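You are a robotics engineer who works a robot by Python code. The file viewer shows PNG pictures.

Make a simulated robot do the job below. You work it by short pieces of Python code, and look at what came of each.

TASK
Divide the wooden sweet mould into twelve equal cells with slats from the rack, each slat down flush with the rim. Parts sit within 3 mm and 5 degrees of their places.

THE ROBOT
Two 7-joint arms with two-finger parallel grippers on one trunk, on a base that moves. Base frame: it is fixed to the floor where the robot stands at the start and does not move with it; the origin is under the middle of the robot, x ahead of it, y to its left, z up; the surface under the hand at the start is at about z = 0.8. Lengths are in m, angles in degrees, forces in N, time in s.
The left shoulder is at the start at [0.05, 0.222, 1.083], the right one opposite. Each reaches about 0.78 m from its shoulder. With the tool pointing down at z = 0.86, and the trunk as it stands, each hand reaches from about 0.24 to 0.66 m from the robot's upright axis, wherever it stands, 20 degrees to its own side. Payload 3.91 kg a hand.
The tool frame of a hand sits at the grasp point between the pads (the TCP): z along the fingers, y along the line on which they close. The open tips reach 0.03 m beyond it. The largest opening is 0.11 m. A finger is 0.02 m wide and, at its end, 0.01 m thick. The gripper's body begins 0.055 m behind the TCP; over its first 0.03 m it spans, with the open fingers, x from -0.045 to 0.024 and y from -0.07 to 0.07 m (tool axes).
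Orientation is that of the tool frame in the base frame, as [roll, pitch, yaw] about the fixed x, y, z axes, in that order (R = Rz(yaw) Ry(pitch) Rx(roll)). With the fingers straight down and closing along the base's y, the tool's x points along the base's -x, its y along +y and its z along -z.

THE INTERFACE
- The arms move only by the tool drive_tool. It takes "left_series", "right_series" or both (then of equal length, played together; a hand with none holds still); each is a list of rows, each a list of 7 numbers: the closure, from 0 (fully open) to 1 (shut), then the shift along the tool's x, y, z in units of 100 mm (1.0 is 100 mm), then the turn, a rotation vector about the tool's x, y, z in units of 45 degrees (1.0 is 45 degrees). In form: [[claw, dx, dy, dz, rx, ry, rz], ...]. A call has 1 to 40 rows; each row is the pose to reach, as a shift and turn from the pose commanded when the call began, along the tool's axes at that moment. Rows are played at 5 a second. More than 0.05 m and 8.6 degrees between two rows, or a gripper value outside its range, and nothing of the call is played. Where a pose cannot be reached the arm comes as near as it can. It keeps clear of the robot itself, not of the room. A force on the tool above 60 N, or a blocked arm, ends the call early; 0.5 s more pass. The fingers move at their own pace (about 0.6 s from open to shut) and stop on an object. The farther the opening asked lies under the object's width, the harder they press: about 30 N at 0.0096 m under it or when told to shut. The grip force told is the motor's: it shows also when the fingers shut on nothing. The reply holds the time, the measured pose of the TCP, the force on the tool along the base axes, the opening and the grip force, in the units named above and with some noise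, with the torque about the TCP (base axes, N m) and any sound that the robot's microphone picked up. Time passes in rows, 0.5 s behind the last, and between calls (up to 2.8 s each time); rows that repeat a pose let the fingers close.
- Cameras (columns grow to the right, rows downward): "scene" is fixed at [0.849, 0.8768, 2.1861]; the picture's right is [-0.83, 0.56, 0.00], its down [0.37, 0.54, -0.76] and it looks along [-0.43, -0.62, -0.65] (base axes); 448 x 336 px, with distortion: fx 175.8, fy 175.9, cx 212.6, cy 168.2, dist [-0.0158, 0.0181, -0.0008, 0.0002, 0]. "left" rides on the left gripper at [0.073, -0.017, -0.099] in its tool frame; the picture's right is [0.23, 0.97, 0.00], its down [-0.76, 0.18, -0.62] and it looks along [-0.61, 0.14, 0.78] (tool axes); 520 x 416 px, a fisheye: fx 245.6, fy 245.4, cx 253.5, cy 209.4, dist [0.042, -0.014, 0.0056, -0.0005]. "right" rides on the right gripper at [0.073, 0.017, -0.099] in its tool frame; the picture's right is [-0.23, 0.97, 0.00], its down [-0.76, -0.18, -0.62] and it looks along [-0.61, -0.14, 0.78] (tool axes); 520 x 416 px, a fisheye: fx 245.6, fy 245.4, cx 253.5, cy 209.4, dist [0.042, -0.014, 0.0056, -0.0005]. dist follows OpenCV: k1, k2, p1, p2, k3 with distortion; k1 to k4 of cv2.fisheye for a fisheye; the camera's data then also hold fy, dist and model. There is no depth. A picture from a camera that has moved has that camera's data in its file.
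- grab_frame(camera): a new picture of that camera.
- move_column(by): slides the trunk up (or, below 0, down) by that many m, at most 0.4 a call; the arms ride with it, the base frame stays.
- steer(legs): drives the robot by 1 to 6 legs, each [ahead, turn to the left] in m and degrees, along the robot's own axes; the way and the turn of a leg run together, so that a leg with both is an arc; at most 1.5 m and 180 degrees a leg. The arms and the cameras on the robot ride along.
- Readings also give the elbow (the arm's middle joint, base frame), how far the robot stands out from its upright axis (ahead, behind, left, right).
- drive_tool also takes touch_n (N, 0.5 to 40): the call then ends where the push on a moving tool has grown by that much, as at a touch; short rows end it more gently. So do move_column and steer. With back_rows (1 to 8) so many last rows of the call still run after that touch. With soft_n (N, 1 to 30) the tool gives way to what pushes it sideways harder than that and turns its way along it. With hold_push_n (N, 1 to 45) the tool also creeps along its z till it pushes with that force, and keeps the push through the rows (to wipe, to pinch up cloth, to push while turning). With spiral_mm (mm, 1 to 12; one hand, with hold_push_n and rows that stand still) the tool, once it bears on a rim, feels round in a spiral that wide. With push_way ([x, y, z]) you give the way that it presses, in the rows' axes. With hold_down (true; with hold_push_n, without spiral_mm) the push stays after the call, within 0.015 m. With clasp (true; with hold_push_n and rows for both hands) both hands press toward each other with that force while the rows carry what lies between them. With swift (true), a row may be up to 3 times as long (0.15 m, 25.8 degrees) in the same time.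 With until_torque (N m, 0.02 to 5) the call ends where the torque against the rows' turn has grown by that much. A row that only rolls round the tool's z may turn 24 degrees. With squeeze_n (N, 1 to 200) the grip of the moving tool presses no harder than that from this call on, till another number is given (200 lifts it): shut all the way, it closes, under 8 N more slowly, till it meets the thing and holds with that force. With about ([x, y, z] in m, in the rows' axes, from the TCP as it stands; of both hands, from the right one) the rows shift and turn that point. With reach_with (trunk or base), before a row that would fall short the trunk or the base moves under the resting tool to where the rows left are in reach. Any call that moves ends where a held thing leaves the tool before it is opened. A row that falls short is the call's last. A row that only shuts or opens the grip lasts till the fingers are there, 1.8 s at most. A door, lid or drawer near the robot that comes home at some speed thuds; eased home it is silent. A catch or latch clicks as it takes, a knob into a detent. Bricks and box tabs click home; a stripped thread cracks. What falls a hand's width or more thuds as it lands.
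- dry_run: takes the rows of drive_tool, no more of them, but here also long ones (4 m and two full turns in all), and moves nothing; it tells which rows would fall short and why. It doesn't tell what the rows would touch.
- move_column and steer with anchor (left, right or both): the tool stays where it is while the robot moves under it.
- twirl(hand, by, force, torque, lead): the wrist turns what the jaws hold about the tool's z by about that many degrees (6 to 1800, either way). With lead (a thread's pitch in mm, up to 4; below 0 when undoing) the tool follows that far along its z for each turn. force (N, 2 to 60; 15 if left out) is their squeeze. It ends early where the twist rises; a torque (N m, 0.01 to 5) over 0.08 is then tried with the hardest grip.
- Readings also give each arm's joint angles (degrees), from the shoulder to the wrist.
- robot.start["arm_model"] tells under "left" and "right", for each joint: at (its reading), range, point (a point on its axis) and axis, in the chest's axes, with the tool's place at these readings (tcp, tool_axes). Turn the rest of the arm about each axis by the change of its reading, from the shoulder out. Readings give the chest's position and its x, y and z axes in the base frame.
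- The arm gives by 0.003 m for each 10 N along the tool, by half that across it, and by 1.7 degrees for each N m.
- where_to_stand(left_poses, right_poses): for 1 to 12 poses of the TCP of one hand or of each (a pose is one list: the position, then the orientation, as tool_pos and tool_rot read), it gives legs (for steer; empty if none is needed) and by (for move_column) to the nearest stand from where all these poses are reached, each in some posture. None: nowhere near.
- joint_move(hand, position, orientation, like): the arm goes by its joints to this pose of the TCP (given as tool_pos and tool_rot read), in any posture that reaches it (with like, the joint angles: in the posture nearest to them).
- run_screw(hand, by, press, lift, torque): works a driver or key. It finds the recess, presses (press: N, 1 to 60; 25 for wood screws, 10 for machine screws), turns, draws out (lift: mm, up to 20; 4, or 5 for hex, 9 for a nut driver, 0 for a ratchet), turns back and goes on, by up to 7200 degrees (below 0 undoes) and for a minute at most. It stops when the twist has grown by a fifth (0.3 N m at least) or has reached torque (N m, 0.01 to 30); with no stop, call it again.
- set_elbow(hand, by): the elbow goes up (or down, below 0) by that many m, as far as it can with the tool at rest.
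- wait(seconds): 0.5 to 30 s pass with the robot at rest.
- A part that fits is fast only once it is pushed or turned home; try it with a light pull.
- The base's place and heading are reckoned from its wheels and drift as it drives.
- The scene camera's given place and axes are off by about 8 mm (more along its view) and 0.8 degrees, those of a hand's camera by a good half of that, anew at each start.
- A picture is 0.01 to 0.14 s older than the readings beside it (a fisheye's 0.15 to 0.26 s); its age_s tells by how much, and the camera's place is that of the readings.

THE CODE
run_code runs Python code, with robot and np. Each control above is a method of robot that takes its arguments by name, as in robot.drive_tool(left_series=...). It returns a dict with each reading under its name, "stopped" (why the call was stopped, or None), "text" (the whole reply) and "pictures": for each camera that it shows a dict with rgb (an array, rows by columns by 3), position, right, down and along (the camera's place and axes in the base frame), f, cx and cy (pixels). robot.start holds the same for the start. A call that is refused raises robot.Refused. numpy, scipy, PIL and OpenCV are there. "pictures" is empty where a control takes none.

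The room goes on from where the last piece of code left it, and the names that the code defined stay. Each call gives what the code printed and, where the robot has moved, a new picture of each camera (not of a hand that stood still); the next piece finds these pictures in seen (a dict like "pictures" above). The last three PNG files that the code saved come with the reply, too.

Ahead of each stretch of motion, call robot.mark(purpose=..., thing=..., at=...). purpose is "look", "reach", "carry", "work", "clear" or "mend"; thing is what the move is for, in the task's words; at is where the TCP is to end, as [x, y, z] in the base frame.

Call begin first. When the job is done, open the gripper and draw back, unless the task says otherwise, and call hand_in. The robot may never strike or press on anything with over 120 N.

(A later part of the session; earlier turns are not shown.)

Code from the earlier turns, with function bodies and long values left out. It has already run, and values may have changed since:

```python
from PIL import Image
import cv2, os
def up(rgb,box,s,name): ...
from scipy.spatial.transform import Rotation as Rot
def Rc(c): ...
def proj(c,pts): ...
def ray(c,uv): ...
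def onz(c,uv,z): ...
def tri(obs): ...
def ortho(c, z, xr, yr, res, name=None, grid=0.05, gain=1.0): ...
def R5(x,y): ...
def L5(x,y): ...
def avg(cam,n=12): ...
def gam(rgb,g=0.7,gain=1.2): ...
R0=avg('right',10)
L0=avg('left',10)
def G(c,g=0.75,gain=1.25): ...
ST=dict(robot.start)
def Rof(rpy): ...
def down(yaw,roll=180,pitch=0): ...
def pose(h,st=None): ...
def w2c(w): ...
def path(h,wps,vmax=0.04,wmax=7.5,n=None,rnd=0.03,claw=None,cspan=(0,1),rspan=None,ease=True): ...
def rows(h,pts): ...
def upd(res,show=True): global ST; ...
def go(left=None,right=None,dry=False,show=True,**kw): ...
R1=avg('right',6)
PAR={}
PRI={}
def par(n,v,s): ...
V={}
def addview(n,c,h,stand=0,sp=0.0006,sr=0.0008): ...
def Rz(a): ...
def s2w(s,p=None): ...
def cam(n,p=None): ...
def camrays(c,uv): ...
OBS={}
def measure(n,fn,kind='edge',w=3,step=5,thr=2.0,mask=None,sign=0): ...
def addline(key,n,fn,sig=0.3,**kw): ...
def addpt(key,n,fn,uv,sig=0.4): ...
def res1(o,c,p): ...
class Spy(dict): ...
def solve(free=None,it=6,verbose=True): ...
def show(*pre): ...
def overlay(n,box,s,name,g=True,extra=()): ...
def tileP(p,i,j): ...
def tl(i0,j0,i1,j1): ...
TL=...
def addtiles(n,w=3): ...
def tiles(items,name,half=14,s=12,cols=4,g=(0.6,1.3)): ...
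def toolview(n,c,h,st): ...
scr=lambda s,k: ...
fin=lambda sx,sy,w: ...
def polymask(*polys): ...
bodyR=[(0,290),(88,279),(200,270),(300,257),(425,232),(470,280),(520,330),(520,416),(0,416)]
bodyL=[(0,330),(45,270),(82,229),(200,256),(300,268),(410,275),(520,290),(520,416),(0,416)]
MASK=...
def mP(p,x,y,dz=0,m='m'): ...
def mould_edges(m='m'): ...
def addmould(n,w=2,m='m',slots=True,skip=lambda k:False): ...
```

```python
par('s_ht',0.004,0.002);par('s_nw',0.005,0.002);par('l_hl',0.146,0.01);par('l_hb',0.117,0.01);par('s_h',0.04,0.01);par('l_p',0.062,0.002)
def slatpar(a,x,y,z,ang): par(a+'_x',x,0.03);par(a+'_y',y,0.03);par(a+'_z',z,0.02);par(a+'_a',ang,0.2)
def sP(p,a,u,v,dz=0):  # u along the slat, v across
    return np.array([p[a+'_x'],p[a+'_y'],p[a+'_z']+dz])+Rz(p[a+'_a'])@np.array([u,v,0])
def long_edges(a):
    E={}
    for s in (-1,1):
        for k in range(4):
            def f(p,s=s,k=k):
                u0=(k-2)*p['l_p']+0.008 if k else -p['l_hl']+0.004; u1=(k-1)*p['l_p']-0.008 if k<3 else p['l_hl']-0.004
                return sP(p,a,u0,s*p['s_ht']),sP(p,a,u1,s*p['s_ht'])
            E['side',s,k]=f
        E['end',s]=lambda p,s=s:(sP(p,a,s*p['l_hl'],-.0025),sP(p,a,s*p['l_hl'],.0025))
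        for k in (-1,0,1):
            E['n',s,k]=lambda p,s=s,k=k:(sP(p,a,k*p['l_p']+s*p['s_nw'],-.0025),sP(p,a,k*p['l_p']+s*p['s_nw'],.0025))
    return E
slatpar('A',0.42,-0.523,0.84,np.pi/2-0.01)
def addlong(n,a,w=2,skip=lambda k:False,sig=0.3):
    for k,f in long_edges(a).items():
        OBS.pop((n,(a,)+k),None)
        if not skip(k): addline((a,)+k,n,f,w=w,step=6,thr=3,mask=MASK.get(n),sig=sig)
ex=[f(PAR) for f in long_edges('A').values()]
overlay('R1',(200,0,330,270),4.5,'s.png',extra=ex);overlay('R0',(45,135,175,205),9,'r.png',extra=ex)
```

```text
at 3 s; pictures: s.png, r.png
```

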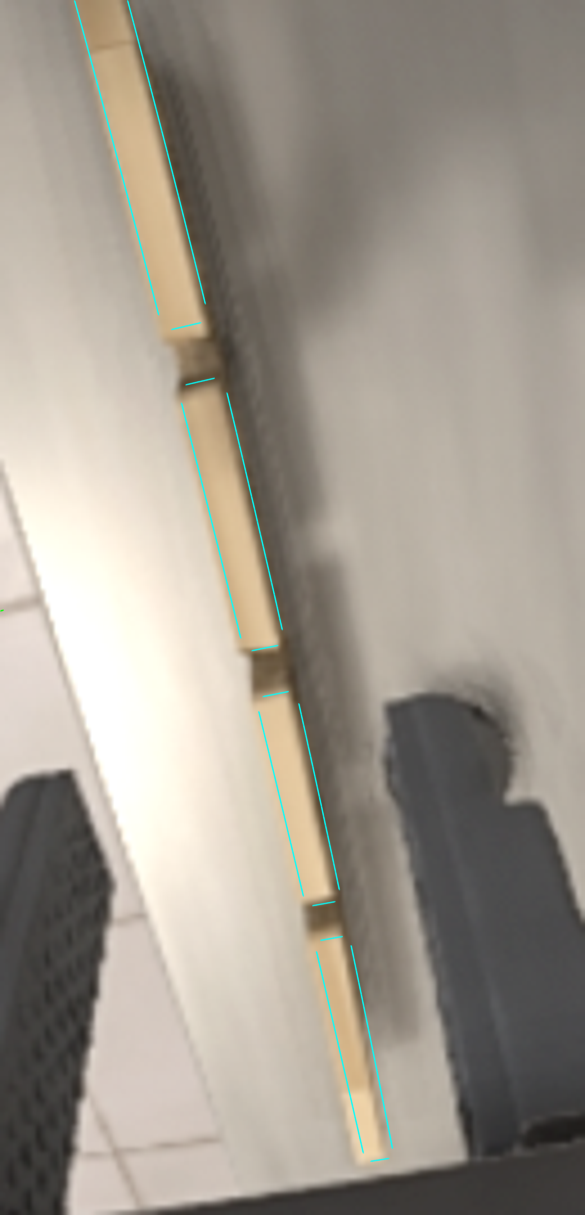

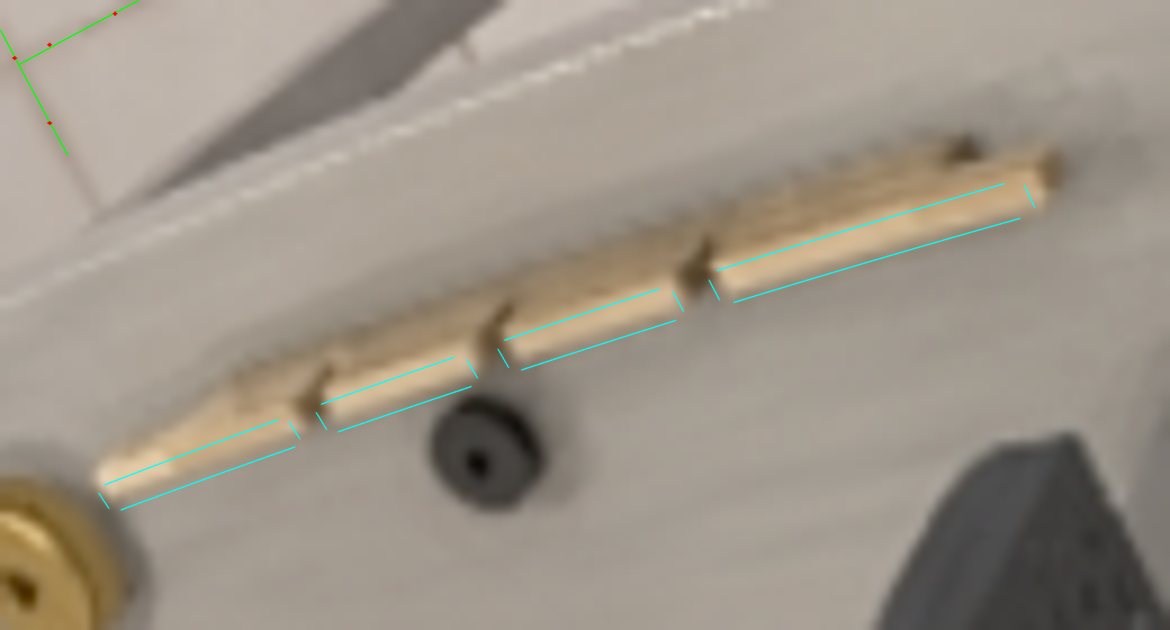

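```python
PAR['A_z']=0.837;PAR['A_x']=0.4185;PAR['A_y']=-0.524;PAR['A_a']=np.pi/2-0.017
for w in (2.5,1.5,1.2):
    addlong('R1','A',w); addlong('R0','A',min(w,2),skip=lambda k:k[0]=='side' and k[1]==1,sig=0.5)
    solve(verbose=False)
show('A_','s_','l_','m_','right_')
overlay('R1',(200,0,330,270),4.5,'s.png');overlay('R0',(45,135,175,205),9,'r.png')
def vplane(c,p0,ang,ur,zr,res,name=None,g=(0.8,1.15),grid=0.01):
    us=np.arange(ur[0],ur[1],res);zs=np.arange(zr[1],zr[0],-res);Z,U=np.meshgrid(zs,us,indexing='ij')
    pts=np.stack([p0[0]+U.ravel()*np.cos(ang),p0[1]+U.ravel()*np.sin(ang),Z.ravel()],1)
    uv=proj(c,pts).astype(np.float32); im=cv2.remap(gam(c['rgb'],*g),uv[:,0].reshape(U.shape),uv[:,1].reshape(U.shape),cv2.INTER_CUBIC)
    for z in np.arange(np.ceil(zr[0]/grid)*grid,zr[1],grid):
        r=int(round((zr[1]-z)/res)); cv2.putText(im,'%.2f'%z,(0,r),0,0.35,(255,255,0),1)
        for u in np.arange(np.ceil(ur[0]/grid)*grid,ur[1],grid): cv2.circle(im,(int(round((u-ur[0])/res)),r),1,(0,255,255),-1)
    for u in np.arange(np.ceil(ur[0]/grid/2)*grid*2,ur[1],grid*2): cv2.putText(im,'%.2f'%u,(int((u-ur[0])/res)-15,12),0,0.35,(255,255,0),1)
    if name: Image.fromarray(im).save(name)
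    return im
a=vplane(cam('R0'),(PAR['A_x']-0.004,PAR['A_y']),PAR['A_a'],(-0.17,0.17),(0.77,0.87),0.0003)
b=vplane(cam('R0'),(0.70,-0.04),PAR['m_a']+np.pi/2,(-0.17,0.17),(0.77,0.87),0.0003)
c_=vplane(cam('L0'),(0.70,-0.04),PAR['m_a']+np.pi/2,(-0.17,0.17),(0.77,0.87),0.0003)
d=vplane(cam('R0'),mP(PAR,-0.1086,0),PAR['m_a']+np.pi/2,(-0.17,0.17),(0.77,0.87),0.0003)
Image.fromarray(np.vstack([a,b,c_,d])).save('l.png')
```

```text
right_px=-0.0002(0.0002), right_rx=0.0002(0.0008), right_py=-0.0022(0.0006), right_ry=-0.0051(0.0011), right_pz=0.0020(0.0009), right_rz=0.0015(0.0011), m_x=0.5145(0.0008), m_y=-0.0358(0.0005), m_a=-0.0170(0.0014), m_z=0.8570(0.0013), m_ix=0.0905(0.0002), m_iy=0.1205(0.0003), m_w=0.0181(0.0002), m_px=0.0657(0.0004), m_py=0.0621(0.0002), m_sw=0.0052(0.0001), s_ht=0.0039(0.0001), s_nw=0.0047(0.0001), l_hl=0.1487(0.0010), l_hb=0.1170(0.0000), s_h=0.0400(0.0000), l_p=0.0618(0.0004), A_x=0.4185(0.0005), A_y=-0.5246(0.0009), A_z=0.8354(0.0015), A_a=1.5532(0.0015)
at 3 s; pictures: s.png, r.png, l.png
```

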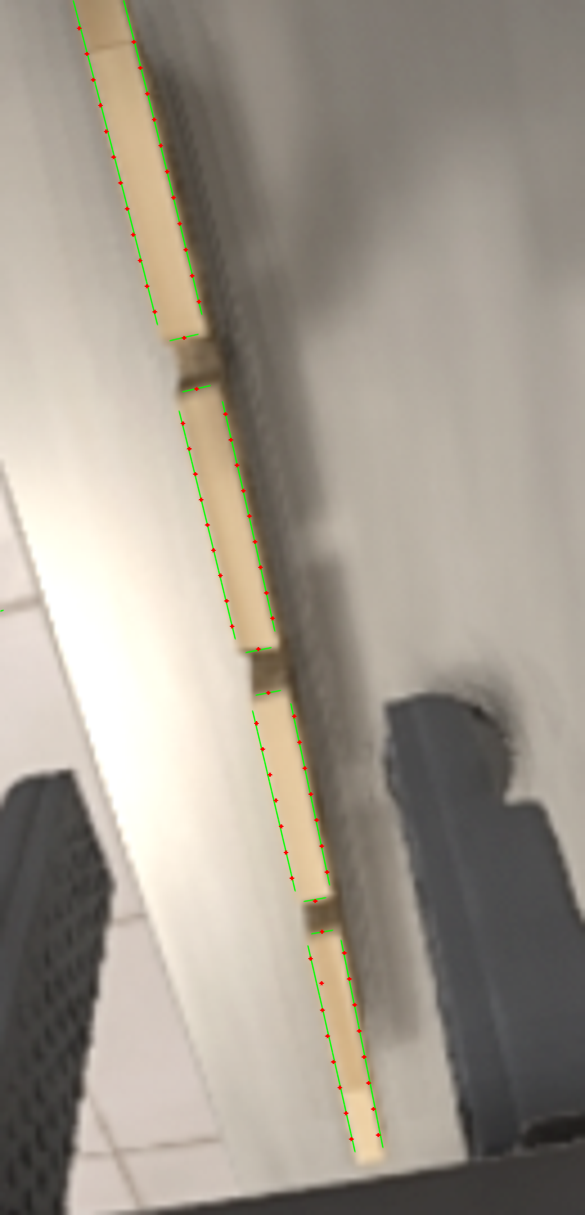

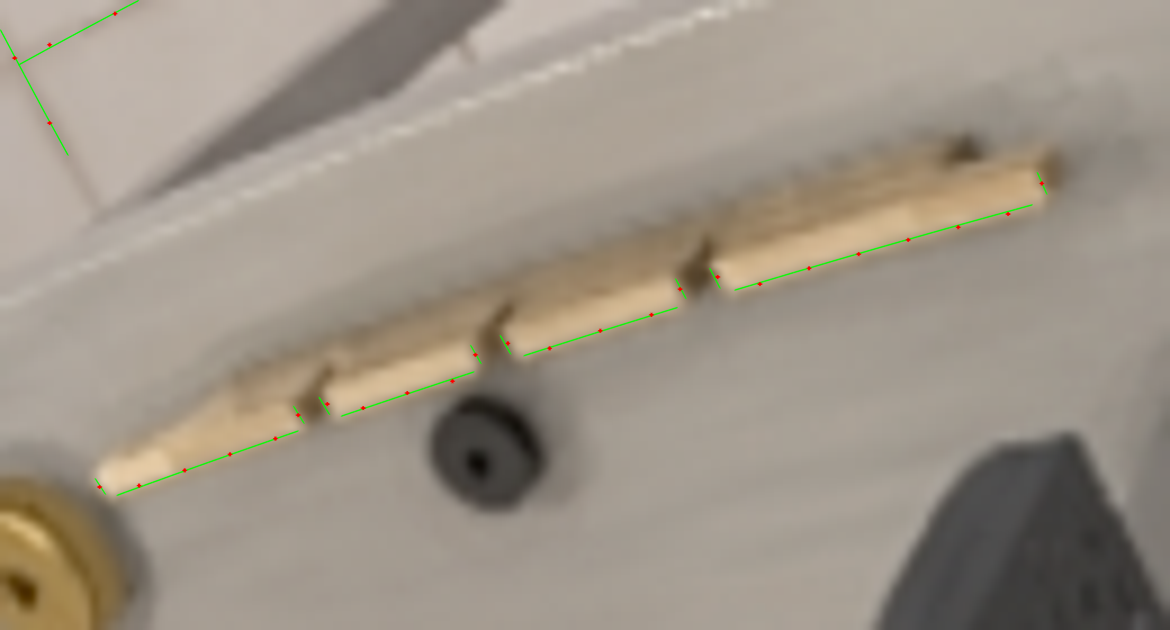

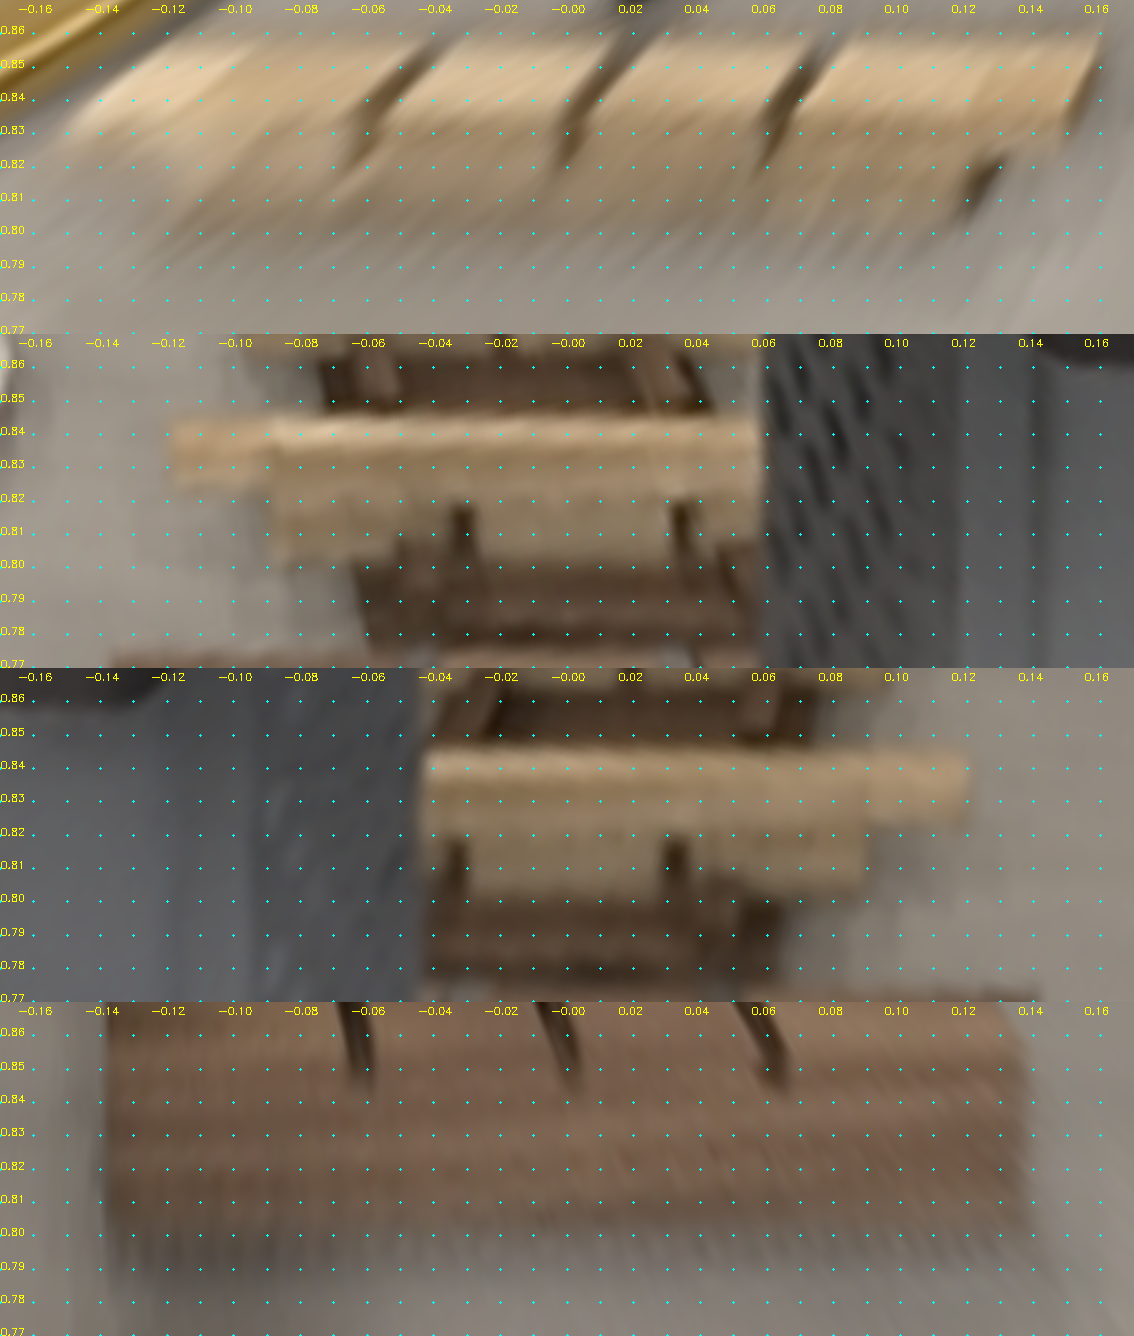

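```python
tg=np.array([0.4185,-0.5246,0.842])
robot.mark(purpose='reach',thing='long slat',at=tg.tolist())
pr=path('right',[(tg+[0,0,0.045],down(89.0)),(tg,None)],vmax=0.022,rnd=0.015,claw=w2c(0.03))
pr+=[(1.0,pr[-1][1],pr[-1][2])]
r=go(right=pr)
R2=avg('right',4)
up(gam(R2['rgb'],0.9,1.05),(170,0,350,290),4,'s.png')
```

```text
time: 5.7
left_tool_pos: [0.3879, 0.1111, 1.102]
left_tool_rot: [180.0, 0.0, 180.0]
left_wrist_force: [0.5, -0.3, 0.6]
left_wrist_torque: [0.0, 0.01, 0.0]
left_width: 0.1101
left_gripper_force: 0.2
left_joint angles: [106.2, 30.0, -69.3, 98.2, -70.2, 115.4, -104.7]
left_elbow: [0.3055, 0.3542, 1.1617]
right_tool_pos: [0.421, -0.5269, 0.8439]
right_tool_rot: [-179.9, -0.2, 88.9]
right_wrist_force: [0.1, 0.4, 0.4]
right_wrist_torque: [0.01, -0.02, 0.0]
right_width: 0.0075
right_gripper_force: 29.2
right_joint angles: [98.4, 76.4, -109.8, 77.2, -85.4, 79.3, -89.0]
right_elbow: [0.1371, -0.5099, 1.0847]
right joints allow a turn about the tool's z of: [260.0, -80.0]
trunk travel left (down, up): [-0.325, 0.157]
robot x, y, heading: [-0.0016, -0.0006, 0.1]
stands out: [0.478, 0.293, 0.423, 0.573]
chest position: [0.0004, 0.001, 1.0801]
chest axes: [[1.0, 0.0, 0.0], [0.0, 1.0, 0.0], [0.0, 0.0, 1.0]]
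at 6 s; pictures: scene, right, s.png
```

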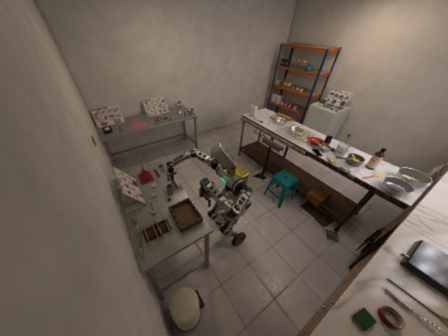

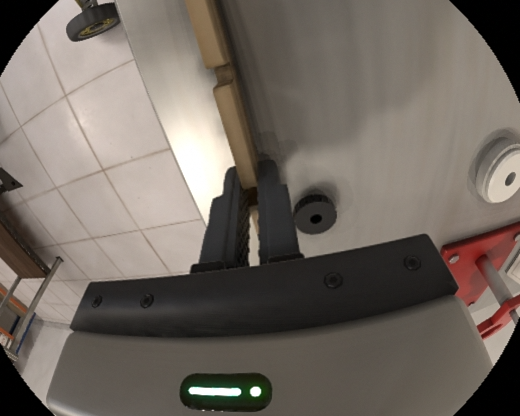

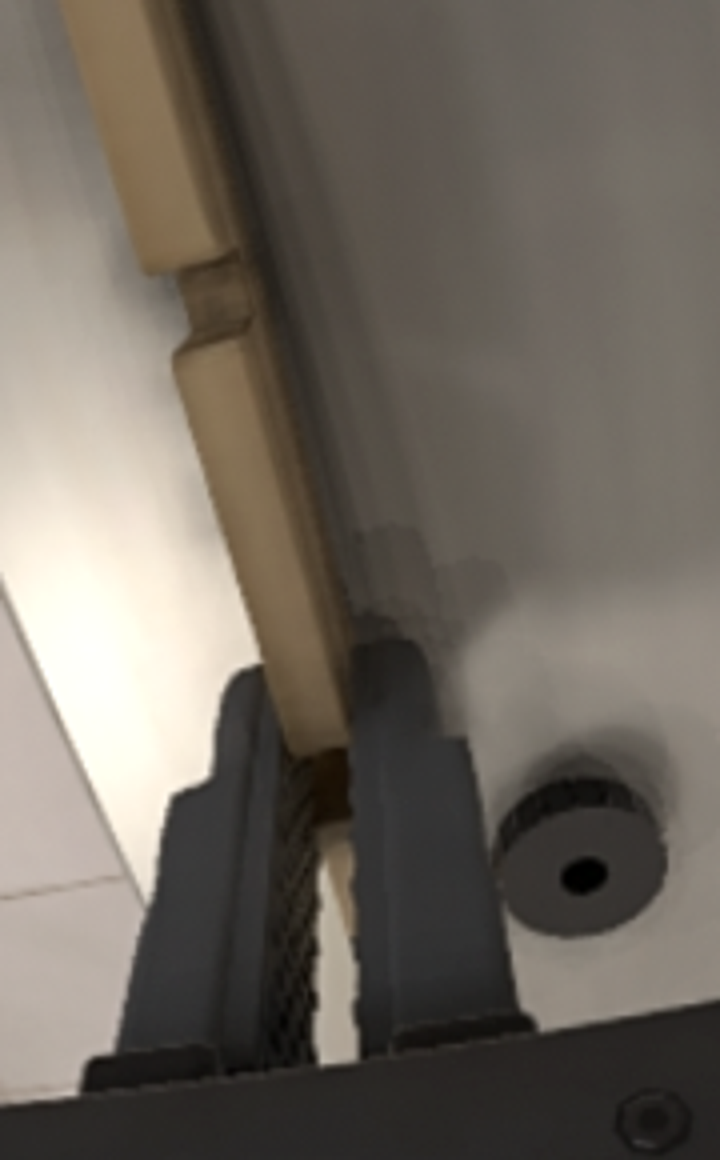

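```python
def snap(h,n=4):
    rs=[robot.grab_frame(camera=h) for i in range(n)]
    fs=[r['pictures'][h] for r in rs]
    c=dict(fs[-1]); c['rgb']=np.mean([f['rgb'].astype(float) for f in fs],0).round().astype(np.uint8)
    return c,rs
R2,rs=snap('right'); print(rs[0].keys()); print([r['pictures']['right']['position'] for r in rs]); print(rs[-1]['text'])
addview('R2',R2,'right')
MCLR=polymask(bodyR,[(234,164),(224,170),(222,194),(212,198),(200,262),(190,272),(248,268),(249,215),(242,190)],[(259,160),(275,158),(279,183),(288,184),(303,260),(258,266)])
MASK['R2']=MCLR
def autotiles(n,ok,w=2.5):
    c=cam(n); TL[n]=[]
    for i in range(-5,3):
        for j in range(-6,4):
            for t in ((i,j+.1,i,j+.9),(i+.1,j,i+.9,j)):
                a,b=tl(*t)(PAR)
                if ok(a,c) and ok(b,c) and np.linalg.norm(a[:2]-c['position'][:2])<1.8:
                    q=(np.array([a,b])-c['position'])@Rc(c)
                    if (q[:,2]>0.1).all():
                        addline(('tile',t),n,tl(*t),kind='valley',w=w,step=8,thr=1.2,sig=0.3,mask=MASK.get(n))
def floorvis(a,c):
    o=c['position']; q=o+(a-o)*(o[2]-0.8)/o[2]
    under=(q[0]>0.375) and (-0.95<q[1]<0.235)
    return (not under) and a[0]<1.0 and a[1]<1.15 and a[0]>-1.2 and np.linalg.norm(a[:2]-ST['robot x, y, heading'][:2])>0.42
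autotiles('R2',floorvis)
slatpar('A2',0.421,-0.5246,0.8354,np.radians(88.9))
for w in (3,1.5):
    addlong('R2','A2',w,skip=lambda k:k[0]=='end' or (k[0]=='side' and k[2]<2) or (k[0]=='n' and k[2]<0)); solve()
show('A','s_','l_','m_','right_','R2')
overlay('R2',(0,0,400,290),3,'s.png')
p,r_=pose('right'); print('slat in tool',r_.inv().apply(sP(PAR,'A2',0,0)-p), np.degrees(PAR['A2_a']))
```

```text
dict_keys(['stopped', 'text', 'taken', 'pictures'])
[array([ 0.4417, -0.4542,  0.9413]), array([ 0.4417, -0.4542,  0.9413]), array([ 0.4417, -0.4542,  0.9413]), array([ 0.4417, -0.4542,  0.9413])]
taken
R0 225 mad 0.15; R2 114 mad 0.13; tL0 14 mad 0.27; tR1 6 mad 0.26; tR0 14 mad 0.19; R1 241 mad 0.14; L0 197 mad 0.15; 
R0 225 mad 0.14; R2 137 mad 0.14; tL0 14 mad 0.27; tR1 6 mad 0.25; tR0 14 mad 0.19; R1 241 mad 0.16; L0 197 mad 0.15; 
right_px=-0.0002(0.0002), right_rx=0.0004(0.0007), right_py=-0.0021(0.0006), right_ry=-0.0054(0.0010), right_pz=0.0021(0.0009), right_rz=0.0009(0.0010), m_x=0.5145(0.0008), m_y=-0.0357(0.0005), m_a=-0.0170(0.0014), m_z=0.8570(0.0013), m_ix=0.0905(0.0002), m_iy=0.1204(0.0003), m_w=0.0181(0.0002), m_px=0.0657(0.0004), m_py=0.0621(0.0002), m_sw=0.0052(0.0001), s_ht=0.0038(0.0000), s_nw=0.0045(0.0001), l_hl=0.1488(0.0010), l_hb=0.1170(0.0000), s_h=0.0400(0.0000), l_p=0.0619(0.0004), A_x=0.4187(0.0005), A_y=-0.5246(0.0009), A_z=0.8354(0.0015), A_a=1.5532(0.0015), R2_px=-0.0002(0.0006), R2_rx=0.0001(0.0006), R2_py=-0.0002(0.0006), R2_ry=-0.0005(0.0006), R2_pz=0.0003(0.0006), R2_rz=-0.0011(0.0006), A2_x=0.4222(0.0006), A2_y=-0.5254(0.0008), A2_z=0.8361(0.0013), A2_a=1.5528(0.0018)
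slat in tool [0.00149532 0.00114114 0.00775959] 88.9682463678639
at 6 s; pictures: s.png
```

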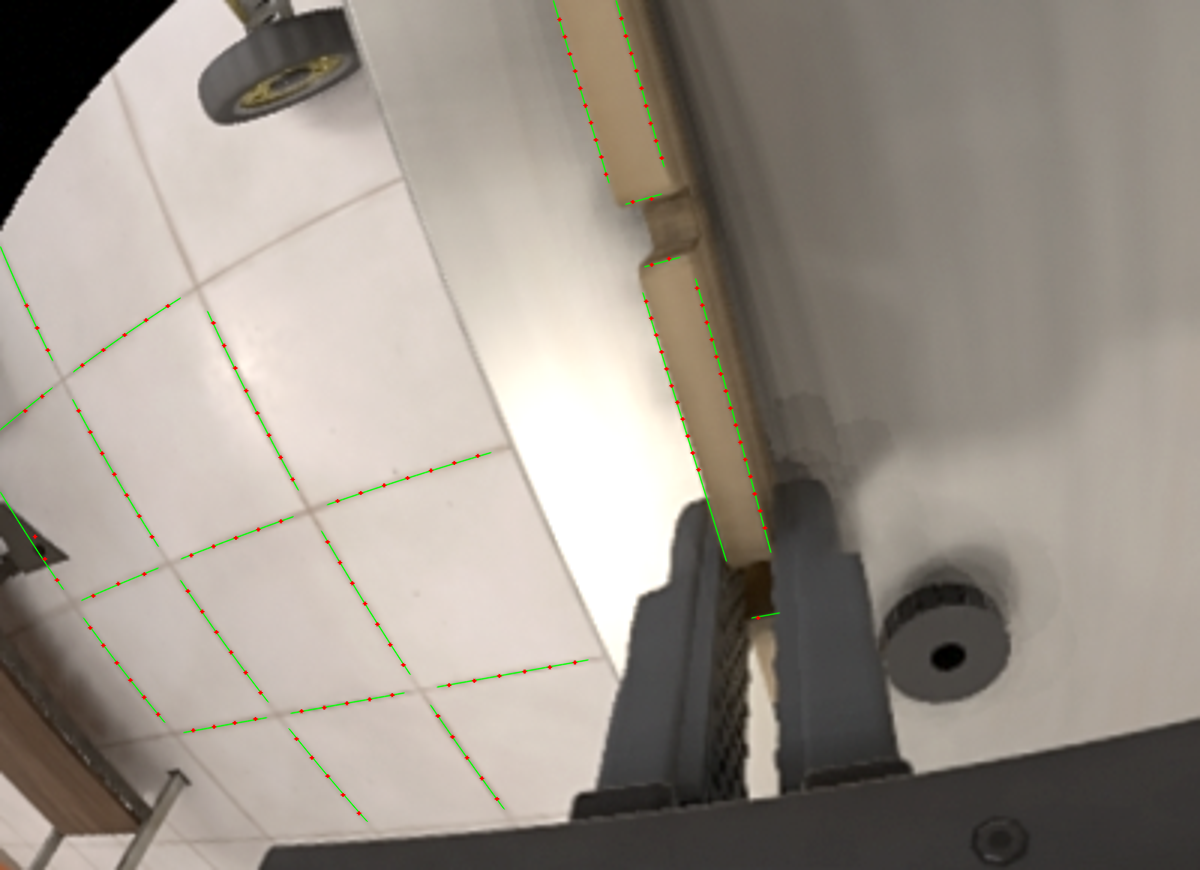

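```python
def orth(R): U,_,Vt=np.linalg.svd(R); return U@Vt
MT={'right':(V['tR0']['c']['position'],orth(Rc(V['tR0']['c']))),'left':(V['tL0']['c']['position'],orth(Rc(V['tL0']['c'])))}
def tcp_from(c,h):
    p,R=MT[h]; Rt=orth(Rc(c))@R.T
    return c['position']-Rt@p, Rot.from_matrix(Rt)
for nm,c in (('R1',R1),('reply2',r['pictures']['right'] if 'right' in r['pictures'] else seen['right']),('seen',seen['right']),('R2',R2)):
    p,q=tcp_from(c,'right'); print(nm,np.round(p,4),np.round(q.as_euler('xyz',degrees=True),2))
print(r['pictures'].keys())
p,q=tcp_from(cam('R2'),'right')
p,q=tcp_from(R2,'right');print(q.inv().apply(sP(PAR,'A2',0,0)-p))
```

```text
R1 [ 0.4175 -0.5086  0.9395] [ 1.7994e+02 -3.0000e-02  8.9920e+01]
reply2 [ 0.4222 -0.5272  0.8425] [-1.7983e+02 -1.4000e-01  8.8920e+01]
seen [ 0.4222 -0.5272  0.8425] [-1.7983e+02 -1.4000e-01  8.8920e+01]
R2 [ 0.4222 -0.5272  0.8425] [-1.7983e+02 -1.4000e-01  8.8920e+01]
dict_keys([])
[ 0.00182702 -0.00010443  0.00634182]
at 6 s; pictures: none, as the robot has not moved
```

```python
def refresh(h,c=None):
    c=c or robot.grab_frame(camera=h)['pictures'][h]
    p,q=tcp_from(c,h); ST[h+'_tool_pos']=p; ST[h+'_tool_rot']=q.as_euler('xyz',degrees=True); return p,q
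p,q=refresh('right')
inhand=q.inv().apply(sP(PAR,'A2',0,0)-p)
RA=down(np.degrees(PAR['m_a'])+90)
seatA=mP(PAR,-PAR['m_px']/2,0)-RA.apply(inhand); print(seatA)
hov=seatA+[0,0,0.044]
pr=path('right',[((0.422,-0.527,0.93),None),((0.435,-0.25,0.94),RA),((hov[0],hov[1],0.94),None),(hov,None)],vmax=0.036,rnd=0.025)
print(len(pr)); d=go(right=pr,dry=True)
if 'every row' in d['text']:
    robot.mark(purpose='carry',thing='long slat',at=hov.tolist())
    r=go(right=pr)
```

```text
[ 0.48172483 -0.03701782  0.86336552]
20
every row is in reach
time: 7.2
left_tool_pos: [0.3876, 0.1097, 1.1002]
left_tool_rot: [180.0, 0.0, 180.0]
left_wrist_force: [0.0, -1.0, -0.3]
left_wrist_torque: [-0.01, 0.0, 0.0]
left_width: 0.1101
left_gripper_force: 0.1
left_joint angles: [105.5, 30.4, -69.6, 99.1, -70.7, 114.8, -104.5]
left_elbow: [0.305, 0.3545, 1.1646]
right_tool_pos: [0.4207, -0.5087, 0.93]
right_tool_rot: [-179.9, -0.3, 88.9]
right_wrist_force: [-0.2, 0.9, 0.7]
right_wrist_torque: [0.03, -0.03, -0.01]
right_width: 0.0002
right_gripper_force: 23.6
right_joint angles: [104.7, 77.3, -101.5, 81.6, -87.1, 93.3, -85.0]
right_elbow: [0.1301, -0.5077, 1.1031]
right joints allow a turn about the tool's z of: [250.0, -80.0]
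trunk travel left (down, up): [-0.328, 0.155]
robot x, y, heading: [-0.0016, -0.0007, 0.1]
stands out: [0.477, 0.293, 0.424, 0.565]
chest position: [-0.0012, 0.0, 1.0868]
chest axes: [[1.0, -0.0001, 0.0001], [0.0001, 1.0, 0.0004], [-0.0001, -0.0004, 1.0]]
stopped in row 6 (right hand): the held thing left the tool; the commanded pose is now the measured one
at 7 s; pictures: scene, right
```

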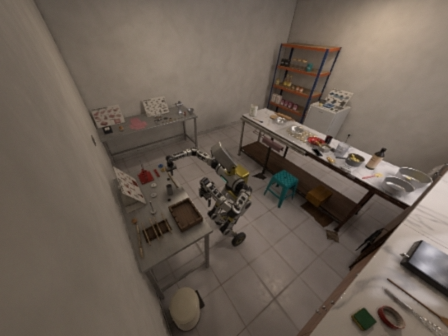

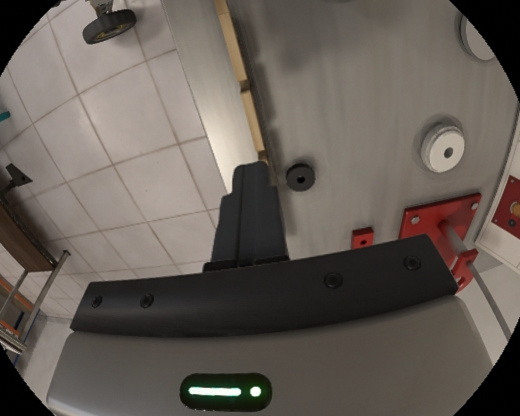

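```python
print([round(x[0],2) for x in pr]); print(np.round([x[1] for x in pr[:7]],4))
R3,_=snap('right'); print(refresh('right',R3)[0]); addview('R3',R3,'right')
MASK['R3']=polymask(bodyR,[(235,163),(268,159),(290,262),(202,272),(220,195)])
autotiles('R3',floorvis)
slatpar('A3',0.4222,-0.5246,0.8354,np.radians(88.9))
overlay('R3',(180,0,340,280),4,'s.png',extra=[f(PAR) for f in long_edges('A3').values()])
S1=avg('scene',6); up(gam(S1['rgb']),(130,140,230,230),10,'r.png')
```

```text
[1.0, 1.0, 1.0, 1.0, 1.0, 1.0, 1.0, 1.0, 1.0, 1.0, 1.0, 1.0, 1.0, 1.0, 1.0, 1.0, 1.0, 1.0, 1.0, 1.0]
[[ 0.4222 -0.5272  0.851 ]
 [ 0.4221 -0.5271  0.8767]
 [ 0.4221 -0.5264  0.9103]
 [ 0.4228 -0.5104  0.9291]
 [ 0.4243 -0.4778  0.9318]
 [ 0.4259 -0.4436  0.933 ]
 [ 0.4275 -0.4095  0.9342]]
[ 0.41885661 -0.50887406  0.92997333]
at 7 s; pictures: s.png, r.png
```

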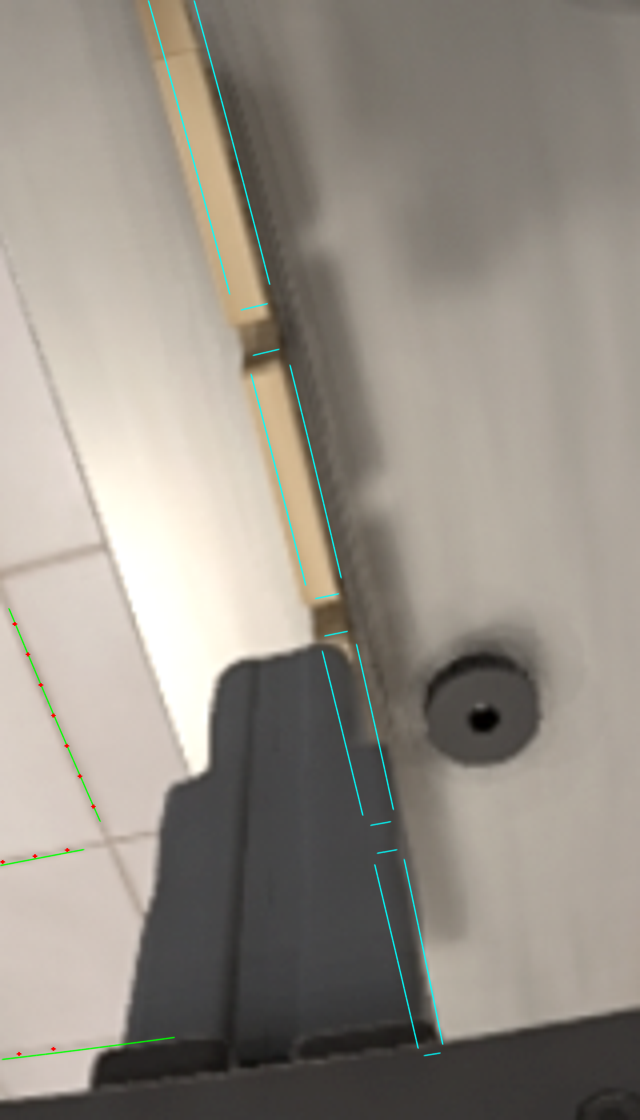

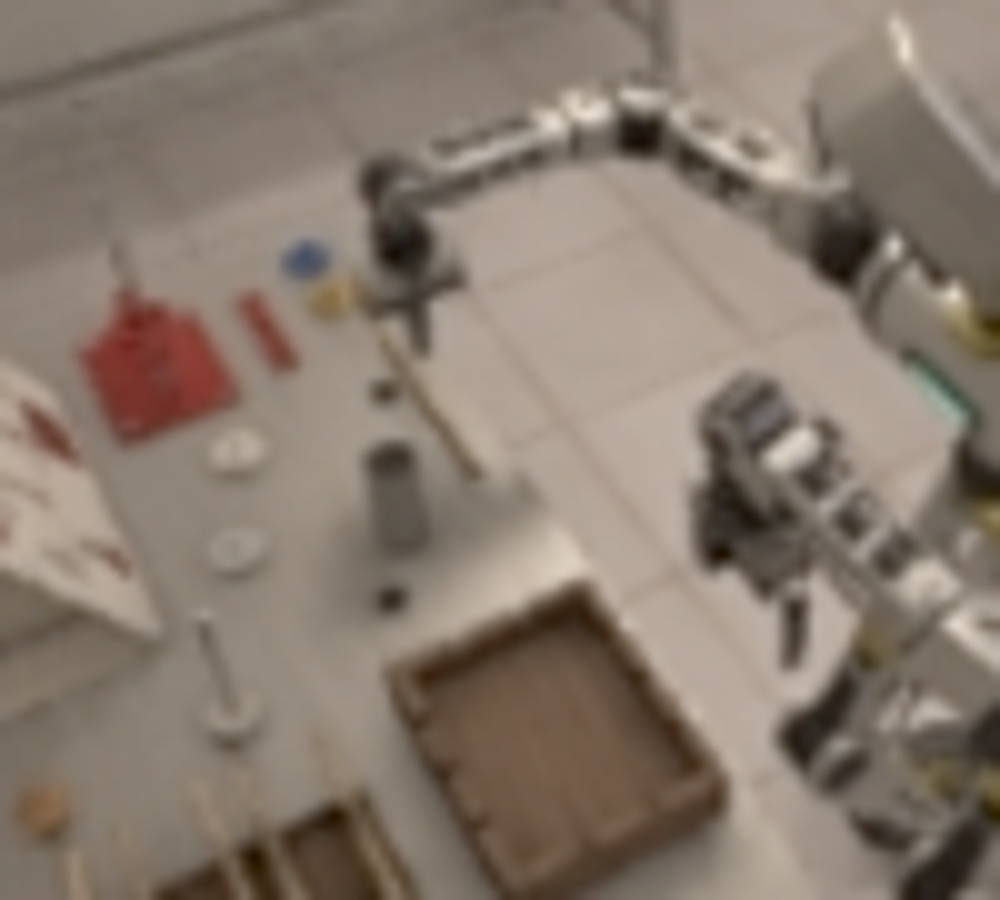

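```python
PAR['A3_x']=0.4205;PAR['A3_y']=-0.527; PRI['A3_z']=(0.8354,0.001)
for w in (3,1.5):
    addlong('R3','A3',w,skip=lambda k:k[0]=='end' or (k[0]=='side' and k[2]<2) or (k[0]=='n' and k[2]<0)); solve(verbose=False)
show('A','R3','right_')
tg=np.array([PAR['A3_x'],PAR['A3_y'],0.8365]); RA3=down(np.degrees(PAR['A3_a']))
robot.mark(purpose='mend',thing='long slat',at=tg.tolist())
pr=path('right',[(tg+[-0.001,0,0.055],RA3),(tg+[-0.001,0,0.001],None)],vmax=0.018,rnd=0.012,claw=w2c(0.032),cspan=(0,0.25))
pr+=[(1.0,pr[-1][1],pr[-1][2])]
r=go(right=pr)
R4,_=snap('right'); print(refresh('right',R4)[0])
up(gam(R4['rgb'],0.7,1.15),(170,0,350,290),4,'s.png')
```

```text
right_px=-0.0001(0.0002), right_rx=-0.0006(0.0006), right_py=-0.0020(0.0005), right_ry=-0.0059(0.0010), right_pz=0.0015(0.0008), right_rz=0.0014(0.0010), A_x=0.4182(0.0005), A_y=-0.5244(0.0008), A_z=0.8358(0.0011), A_a=1.5526(0.0015), A2_x=0.4220(0.0006), A2_y=-0.5251(0.0007), A2_z=0.8362(0.0011), A2_a=1.5522(0.0018), R3_px=0.0008(0.0005), R3_rx=-0.0019(0.0006), R3_py=0.0001(0.0005), R3_ry=0.0001(0.0005), R3_pz=0.0006(0.0005), R3_rz=0.0005(0.0006), A3_x=0.4212(0.0005), A3_y=-0.5274(0.0007), A3_z=0.8350(0.0009), A3_a=1.5538(0.0019)
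time: 9.6
left_tool_pos: [0.3887, 0.1105, 1.0999]
left_tool_rot: [180.0, 0.0, 180.0]
left_wrist_force: [-0.7, -0.7, 0.4]
left_wrist_torque: [-0.03, 0.02, -0.02]
left_width: 0.1101
left_gripper_force: 0.1
left_joint angles: [105.5, 30.4, -69.6, 99.1, -70.7, 114.8, -104.5]
left_elbow: [0.3042, 0.3552, 1.1625]
right_tool_pos: [0.422, -0.5271, 0.8381]
right_tool_rot: [179.8, 0.2, 89.1]
right_wrist_force: [0.4, -0.5, -0.3]
right_wrist_torque: [0.0, 0.01, 0.03]
right_width: 0.0074
right_gripper_force: 29.9
right_joint angles: [92.8, 76.4, -104.7, 76.8, -86.7, 78.3, -89.1]
right_elbow: [0.1381, -0.5077, 1.0848]
right joints allow a turn about the tool's z of: [260.0, -80.0]
trunk travel left (down, up): [-0.328, 0.155]
robot x, y, heading: [-0.0016, -0.0006, 0.1]
stands out: [0.478, 0.293, 0.424, 0.573]
chest position: [-0.0011, 0.0004, 1.0868]
chest axes: [[1.0, 0.0, 0.0], [0.0, 1.0, 0.0], [0.0, 0.0, 1.0]]
[ 0.42183149 -0.52850126  0.83869652]
at 10 s; pictures: scene, right, s.png
```

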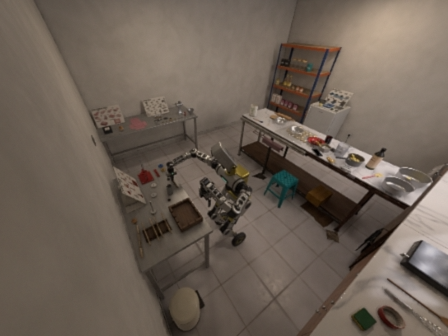

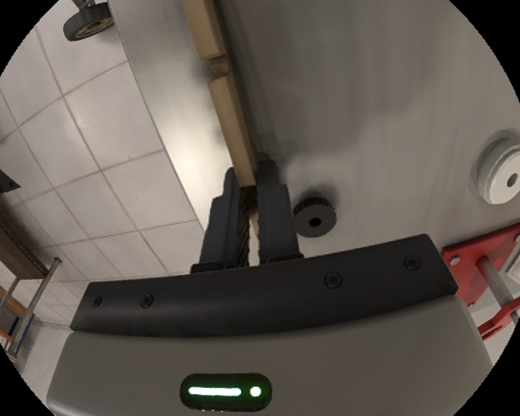

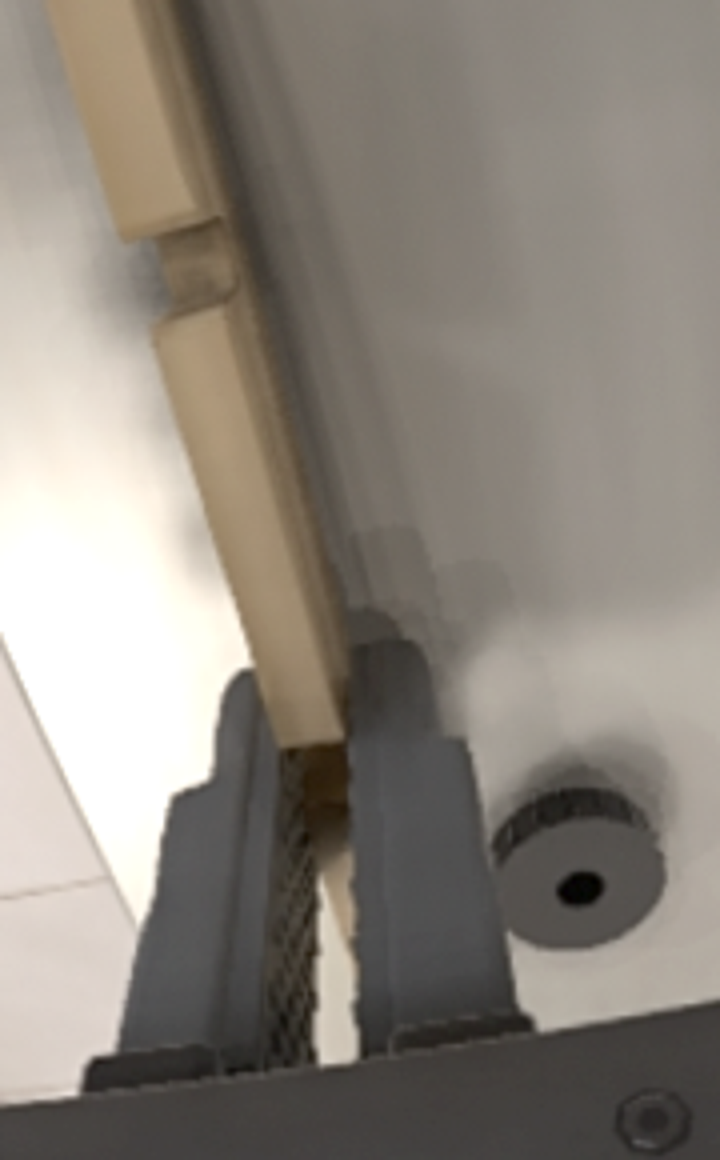

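```python
p,q=pose('right')
robot.mark(purpose='carry',thing='long slat',at=(p+[0,0,0.015]).tolist())
r=go(right=[(1.0,p+[0,0,d],q) for d in (0.001,0.004,0.009,0.015)])
R5_,_=snap('right'); print(refresh('right',R5_)[0])
up(gam(R5_['rgb'],0.7,1.15),(170,0,350,290),4,'s.png')
```

```text
time: 10.7
left_tool_pos: [0.3887, 0.1105, 1.0999]
left_tool_rot: [180.0, 0.0, 180.0]
left_wrist_force: [0.3, 0.0, 0.3]
left_wrist_torque: [-0.01, -0.01, 0.02]
left_width: 0.1101
left_gripper_force: 0.1
left_joint angles: [105.5, 30.4, -69.6, 99.1, -70.7, 114.8, -104.5]
left_elbow: [0.3042, 0.3552, 1.1625]
right_tool_pos: [0.4216, -0.5259, 0.8526]
right_tool_rot: [179.7, 0.2, 89.0]
right_wrist_force: [0.6, -0.2, -1.1]
right_wrist_torque: [0.01, 0.0, 0.02]
right_width: 0.0074
right_gripper_force: 29.9
right_joint angles: [94.3, 77.0, -103.7, 77.8, -87.2, 80.7, -88.6]
right_elbow: [0.1337, -0.5069, 1.0889]
right joints allow a turn about the tool's z of: [260.0, -80.0]
trunk travel left (down, up): [-0.328, 0.155]
robot x, y, heading: [-0.0016, -0.0006, 0.1]
stands out: [0.478, 0.293, 0.424, 0.573]
chest position: [-0.0012, 0.0004, 1.0868]
chest axes: [[1.0, 0.0, 0.0001], [0.0, 1.0, 0.0], [-0.0001, 0.0, 1.0]]
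[ 0.42038724 -0.52640223  0.85389695]
at 11 s; pictures: scene, right, s.png
```

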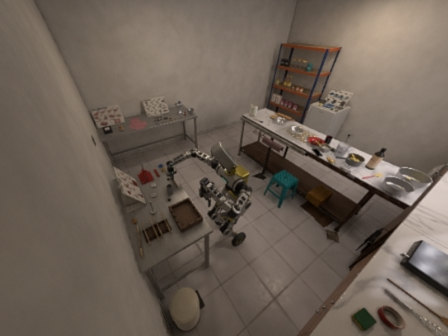

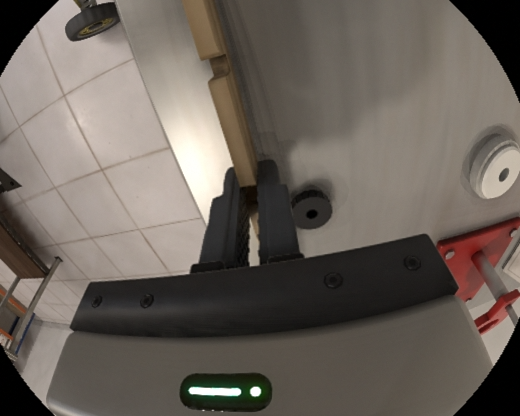

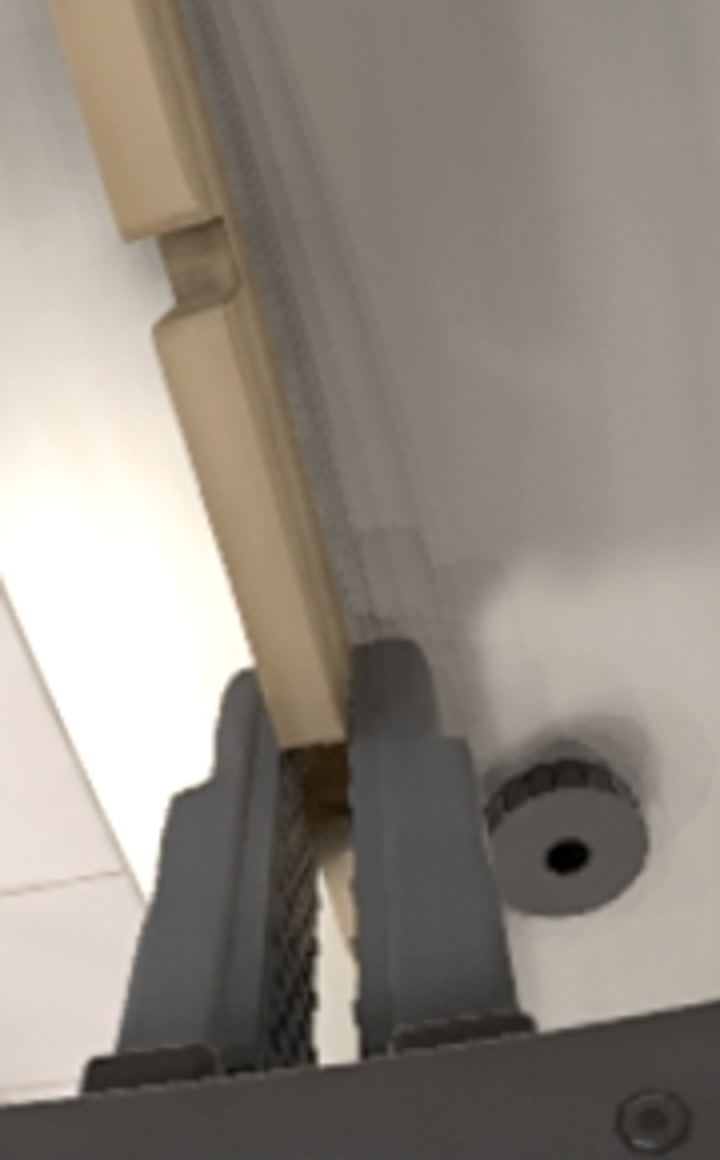

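```python
for n in ('R0','L0','R1','R2','R3'):
    for k in 'xyz': PRI[n+'_p'+k]=(0,0.0009);PRI[n+'_r'+k]=(0,0.0015)
FL=np.diag([1.,-1,-1])
def handview(n,c,h):
    d=dict(c);p,R=MT[h]; d['position']=FL@p; d['right'],d['down'],d['along']=(FL@R).T
    addview(n,d,h,0,1e-5,1e-5)
handview('hA',R5_,'right');MASK['hA']=MCLR
slatpar('Ah',0.001,0,-0.003,0)
for w in (3,1.5):
    addlong('hA','Ah',w,skip=lambda k:k[0]=='end' or (k[0]=='side' and k[2]<2) or (k[0]=='n' and k[2]<0)); solve(verbose=False)
show('Ah','A3','m_','s_','l_','right_')
overlay('hA',(170,0,350,290),4,'s.png')
def inh(a): return FL@sP(PAR,a,0,0)
RA=down(np.degrees(PAR['m_a']-PAR['Ah_a'])+90)
seatA=mP(PAR,-PAR['m_px']/2,0)-RA.apply(inh('Ah')); print(seatA)
hov=seatA+[0,0,0.044]
p,q=pose('right')
pr=path('right',[((p[0],p[1],0.925),None),((0.435,-0.25,0.935),RA),((hov[0],hov[1],0.935),None),(hov,None)],vmax=0.03,rnd=0.025)
print(len(pr)); d=go(right=pr,dry=True)
if 'every row' in d['text'] and abs(PAR['Ah_a'])<0.01 and abs(PAR['Ah_y'])<0.001:
    robot.mark(purpose='carry',thing='long slat',at=hov.tolist())
    r=go(right=pr)
    R6,_=snap('right');L6,_=snap('left')
    up(gam(L6['rgb']),(50,40,290,260),5,'l.png');up(gam(R6['rgb']),(0,0,520,300),2.3,'r.png')
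```

```text
right_px=-0.0001(0.0002), right_rx=-0.0000(0.0009), right_py=-0.0019(0.0006), right_ry=-0.0058(0.0012), right_pz=0.0016(0.0009), right_rz=0.0009(0.0012), m_x=0.5141(0.0009), m_y=-0.0357(0.0006), m_a=-0.0170(0.0015), m_z=0.8569(0.0015), m_ix=0.0905(0.0003), m_iy=0.1205(0.0004), m_w=0.0181(0.0002), m_px=0.0657(0.0004), m_py=0.0621(0.0003), m_sw=0.0052(0.0001), s_ht=0.0038(0.0000), s_nw=0.0046(0.0001), l_hl=0.1487(0.0011), l_hb=0.1170(0.0000), s_h=0.0400(0.0000), l_p=0.0618(0.0004), A3_x=0.4215(0.0007), A3_y=-0.5272(0.0009), A3_z=0.8352(0.0009), A3_a=1.5538(0.0021), Ah_x=0.0013(0.0006), Ah_y=0.0003(0.0002), Ah_z=-0.0045(0.0010), Ah_a=0.0012(0.0019)
[ 0.48149549 -0.03648082  0.86142055]
22
every row is in reach
time: 15.6
left_tool_pos: [0.3887, 0.1105, 1.0999]
left_tool_rot: [180.0, 0.0, 180.0]
left_wrist_force: [0.1, -1.1, 0.5]
left_wrist_torque: [-0.03, -0.03, -0.02]
left_width: 0.1101
left_gripper_force: 0.1
left_joint angles: [105.6, 30.3, -69.6, 99.0, -70.6, 114.9, -104.5]
left_elbow: [0.3067, 0.3548, 1.1639]
right_tool_pos: [0.4804, -0.0346, 0.905]
right_tool_rot: [179.8, 0.2, 89.1]
right_wrist_force: [0.6, 0.3, 0.1]
right_wrist_torque: [0.01, 0.03, 0.0]
right_width: 0.0074
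right_gripper_force: 29.4
right_joint angles: [98.2, 16.0, -99.8, 81.9, -81.4, 83.8, -24.3]
right_elbow: [0.3383, -0.2844, 1.1212]
right joints allow a turn about the tool's z of: [200.0, -140.0]
trunk travel left (down, up): [-0.328, 0.155]
robot x, y, heading: [-0.0016, -0.0006, 0.1]
stands out: [0.536, 0.293, 0.424, 0.35]
chest position: [-0.0011, 0.0004, 1.0863]
chest axes: [[1.0, 0.0, 0.0], [0.0, 1.0, 0.0], [0.0, 0.0, 1.0]]
at 16 s; pictures: scene, right, s.png, l.png, r.png
```

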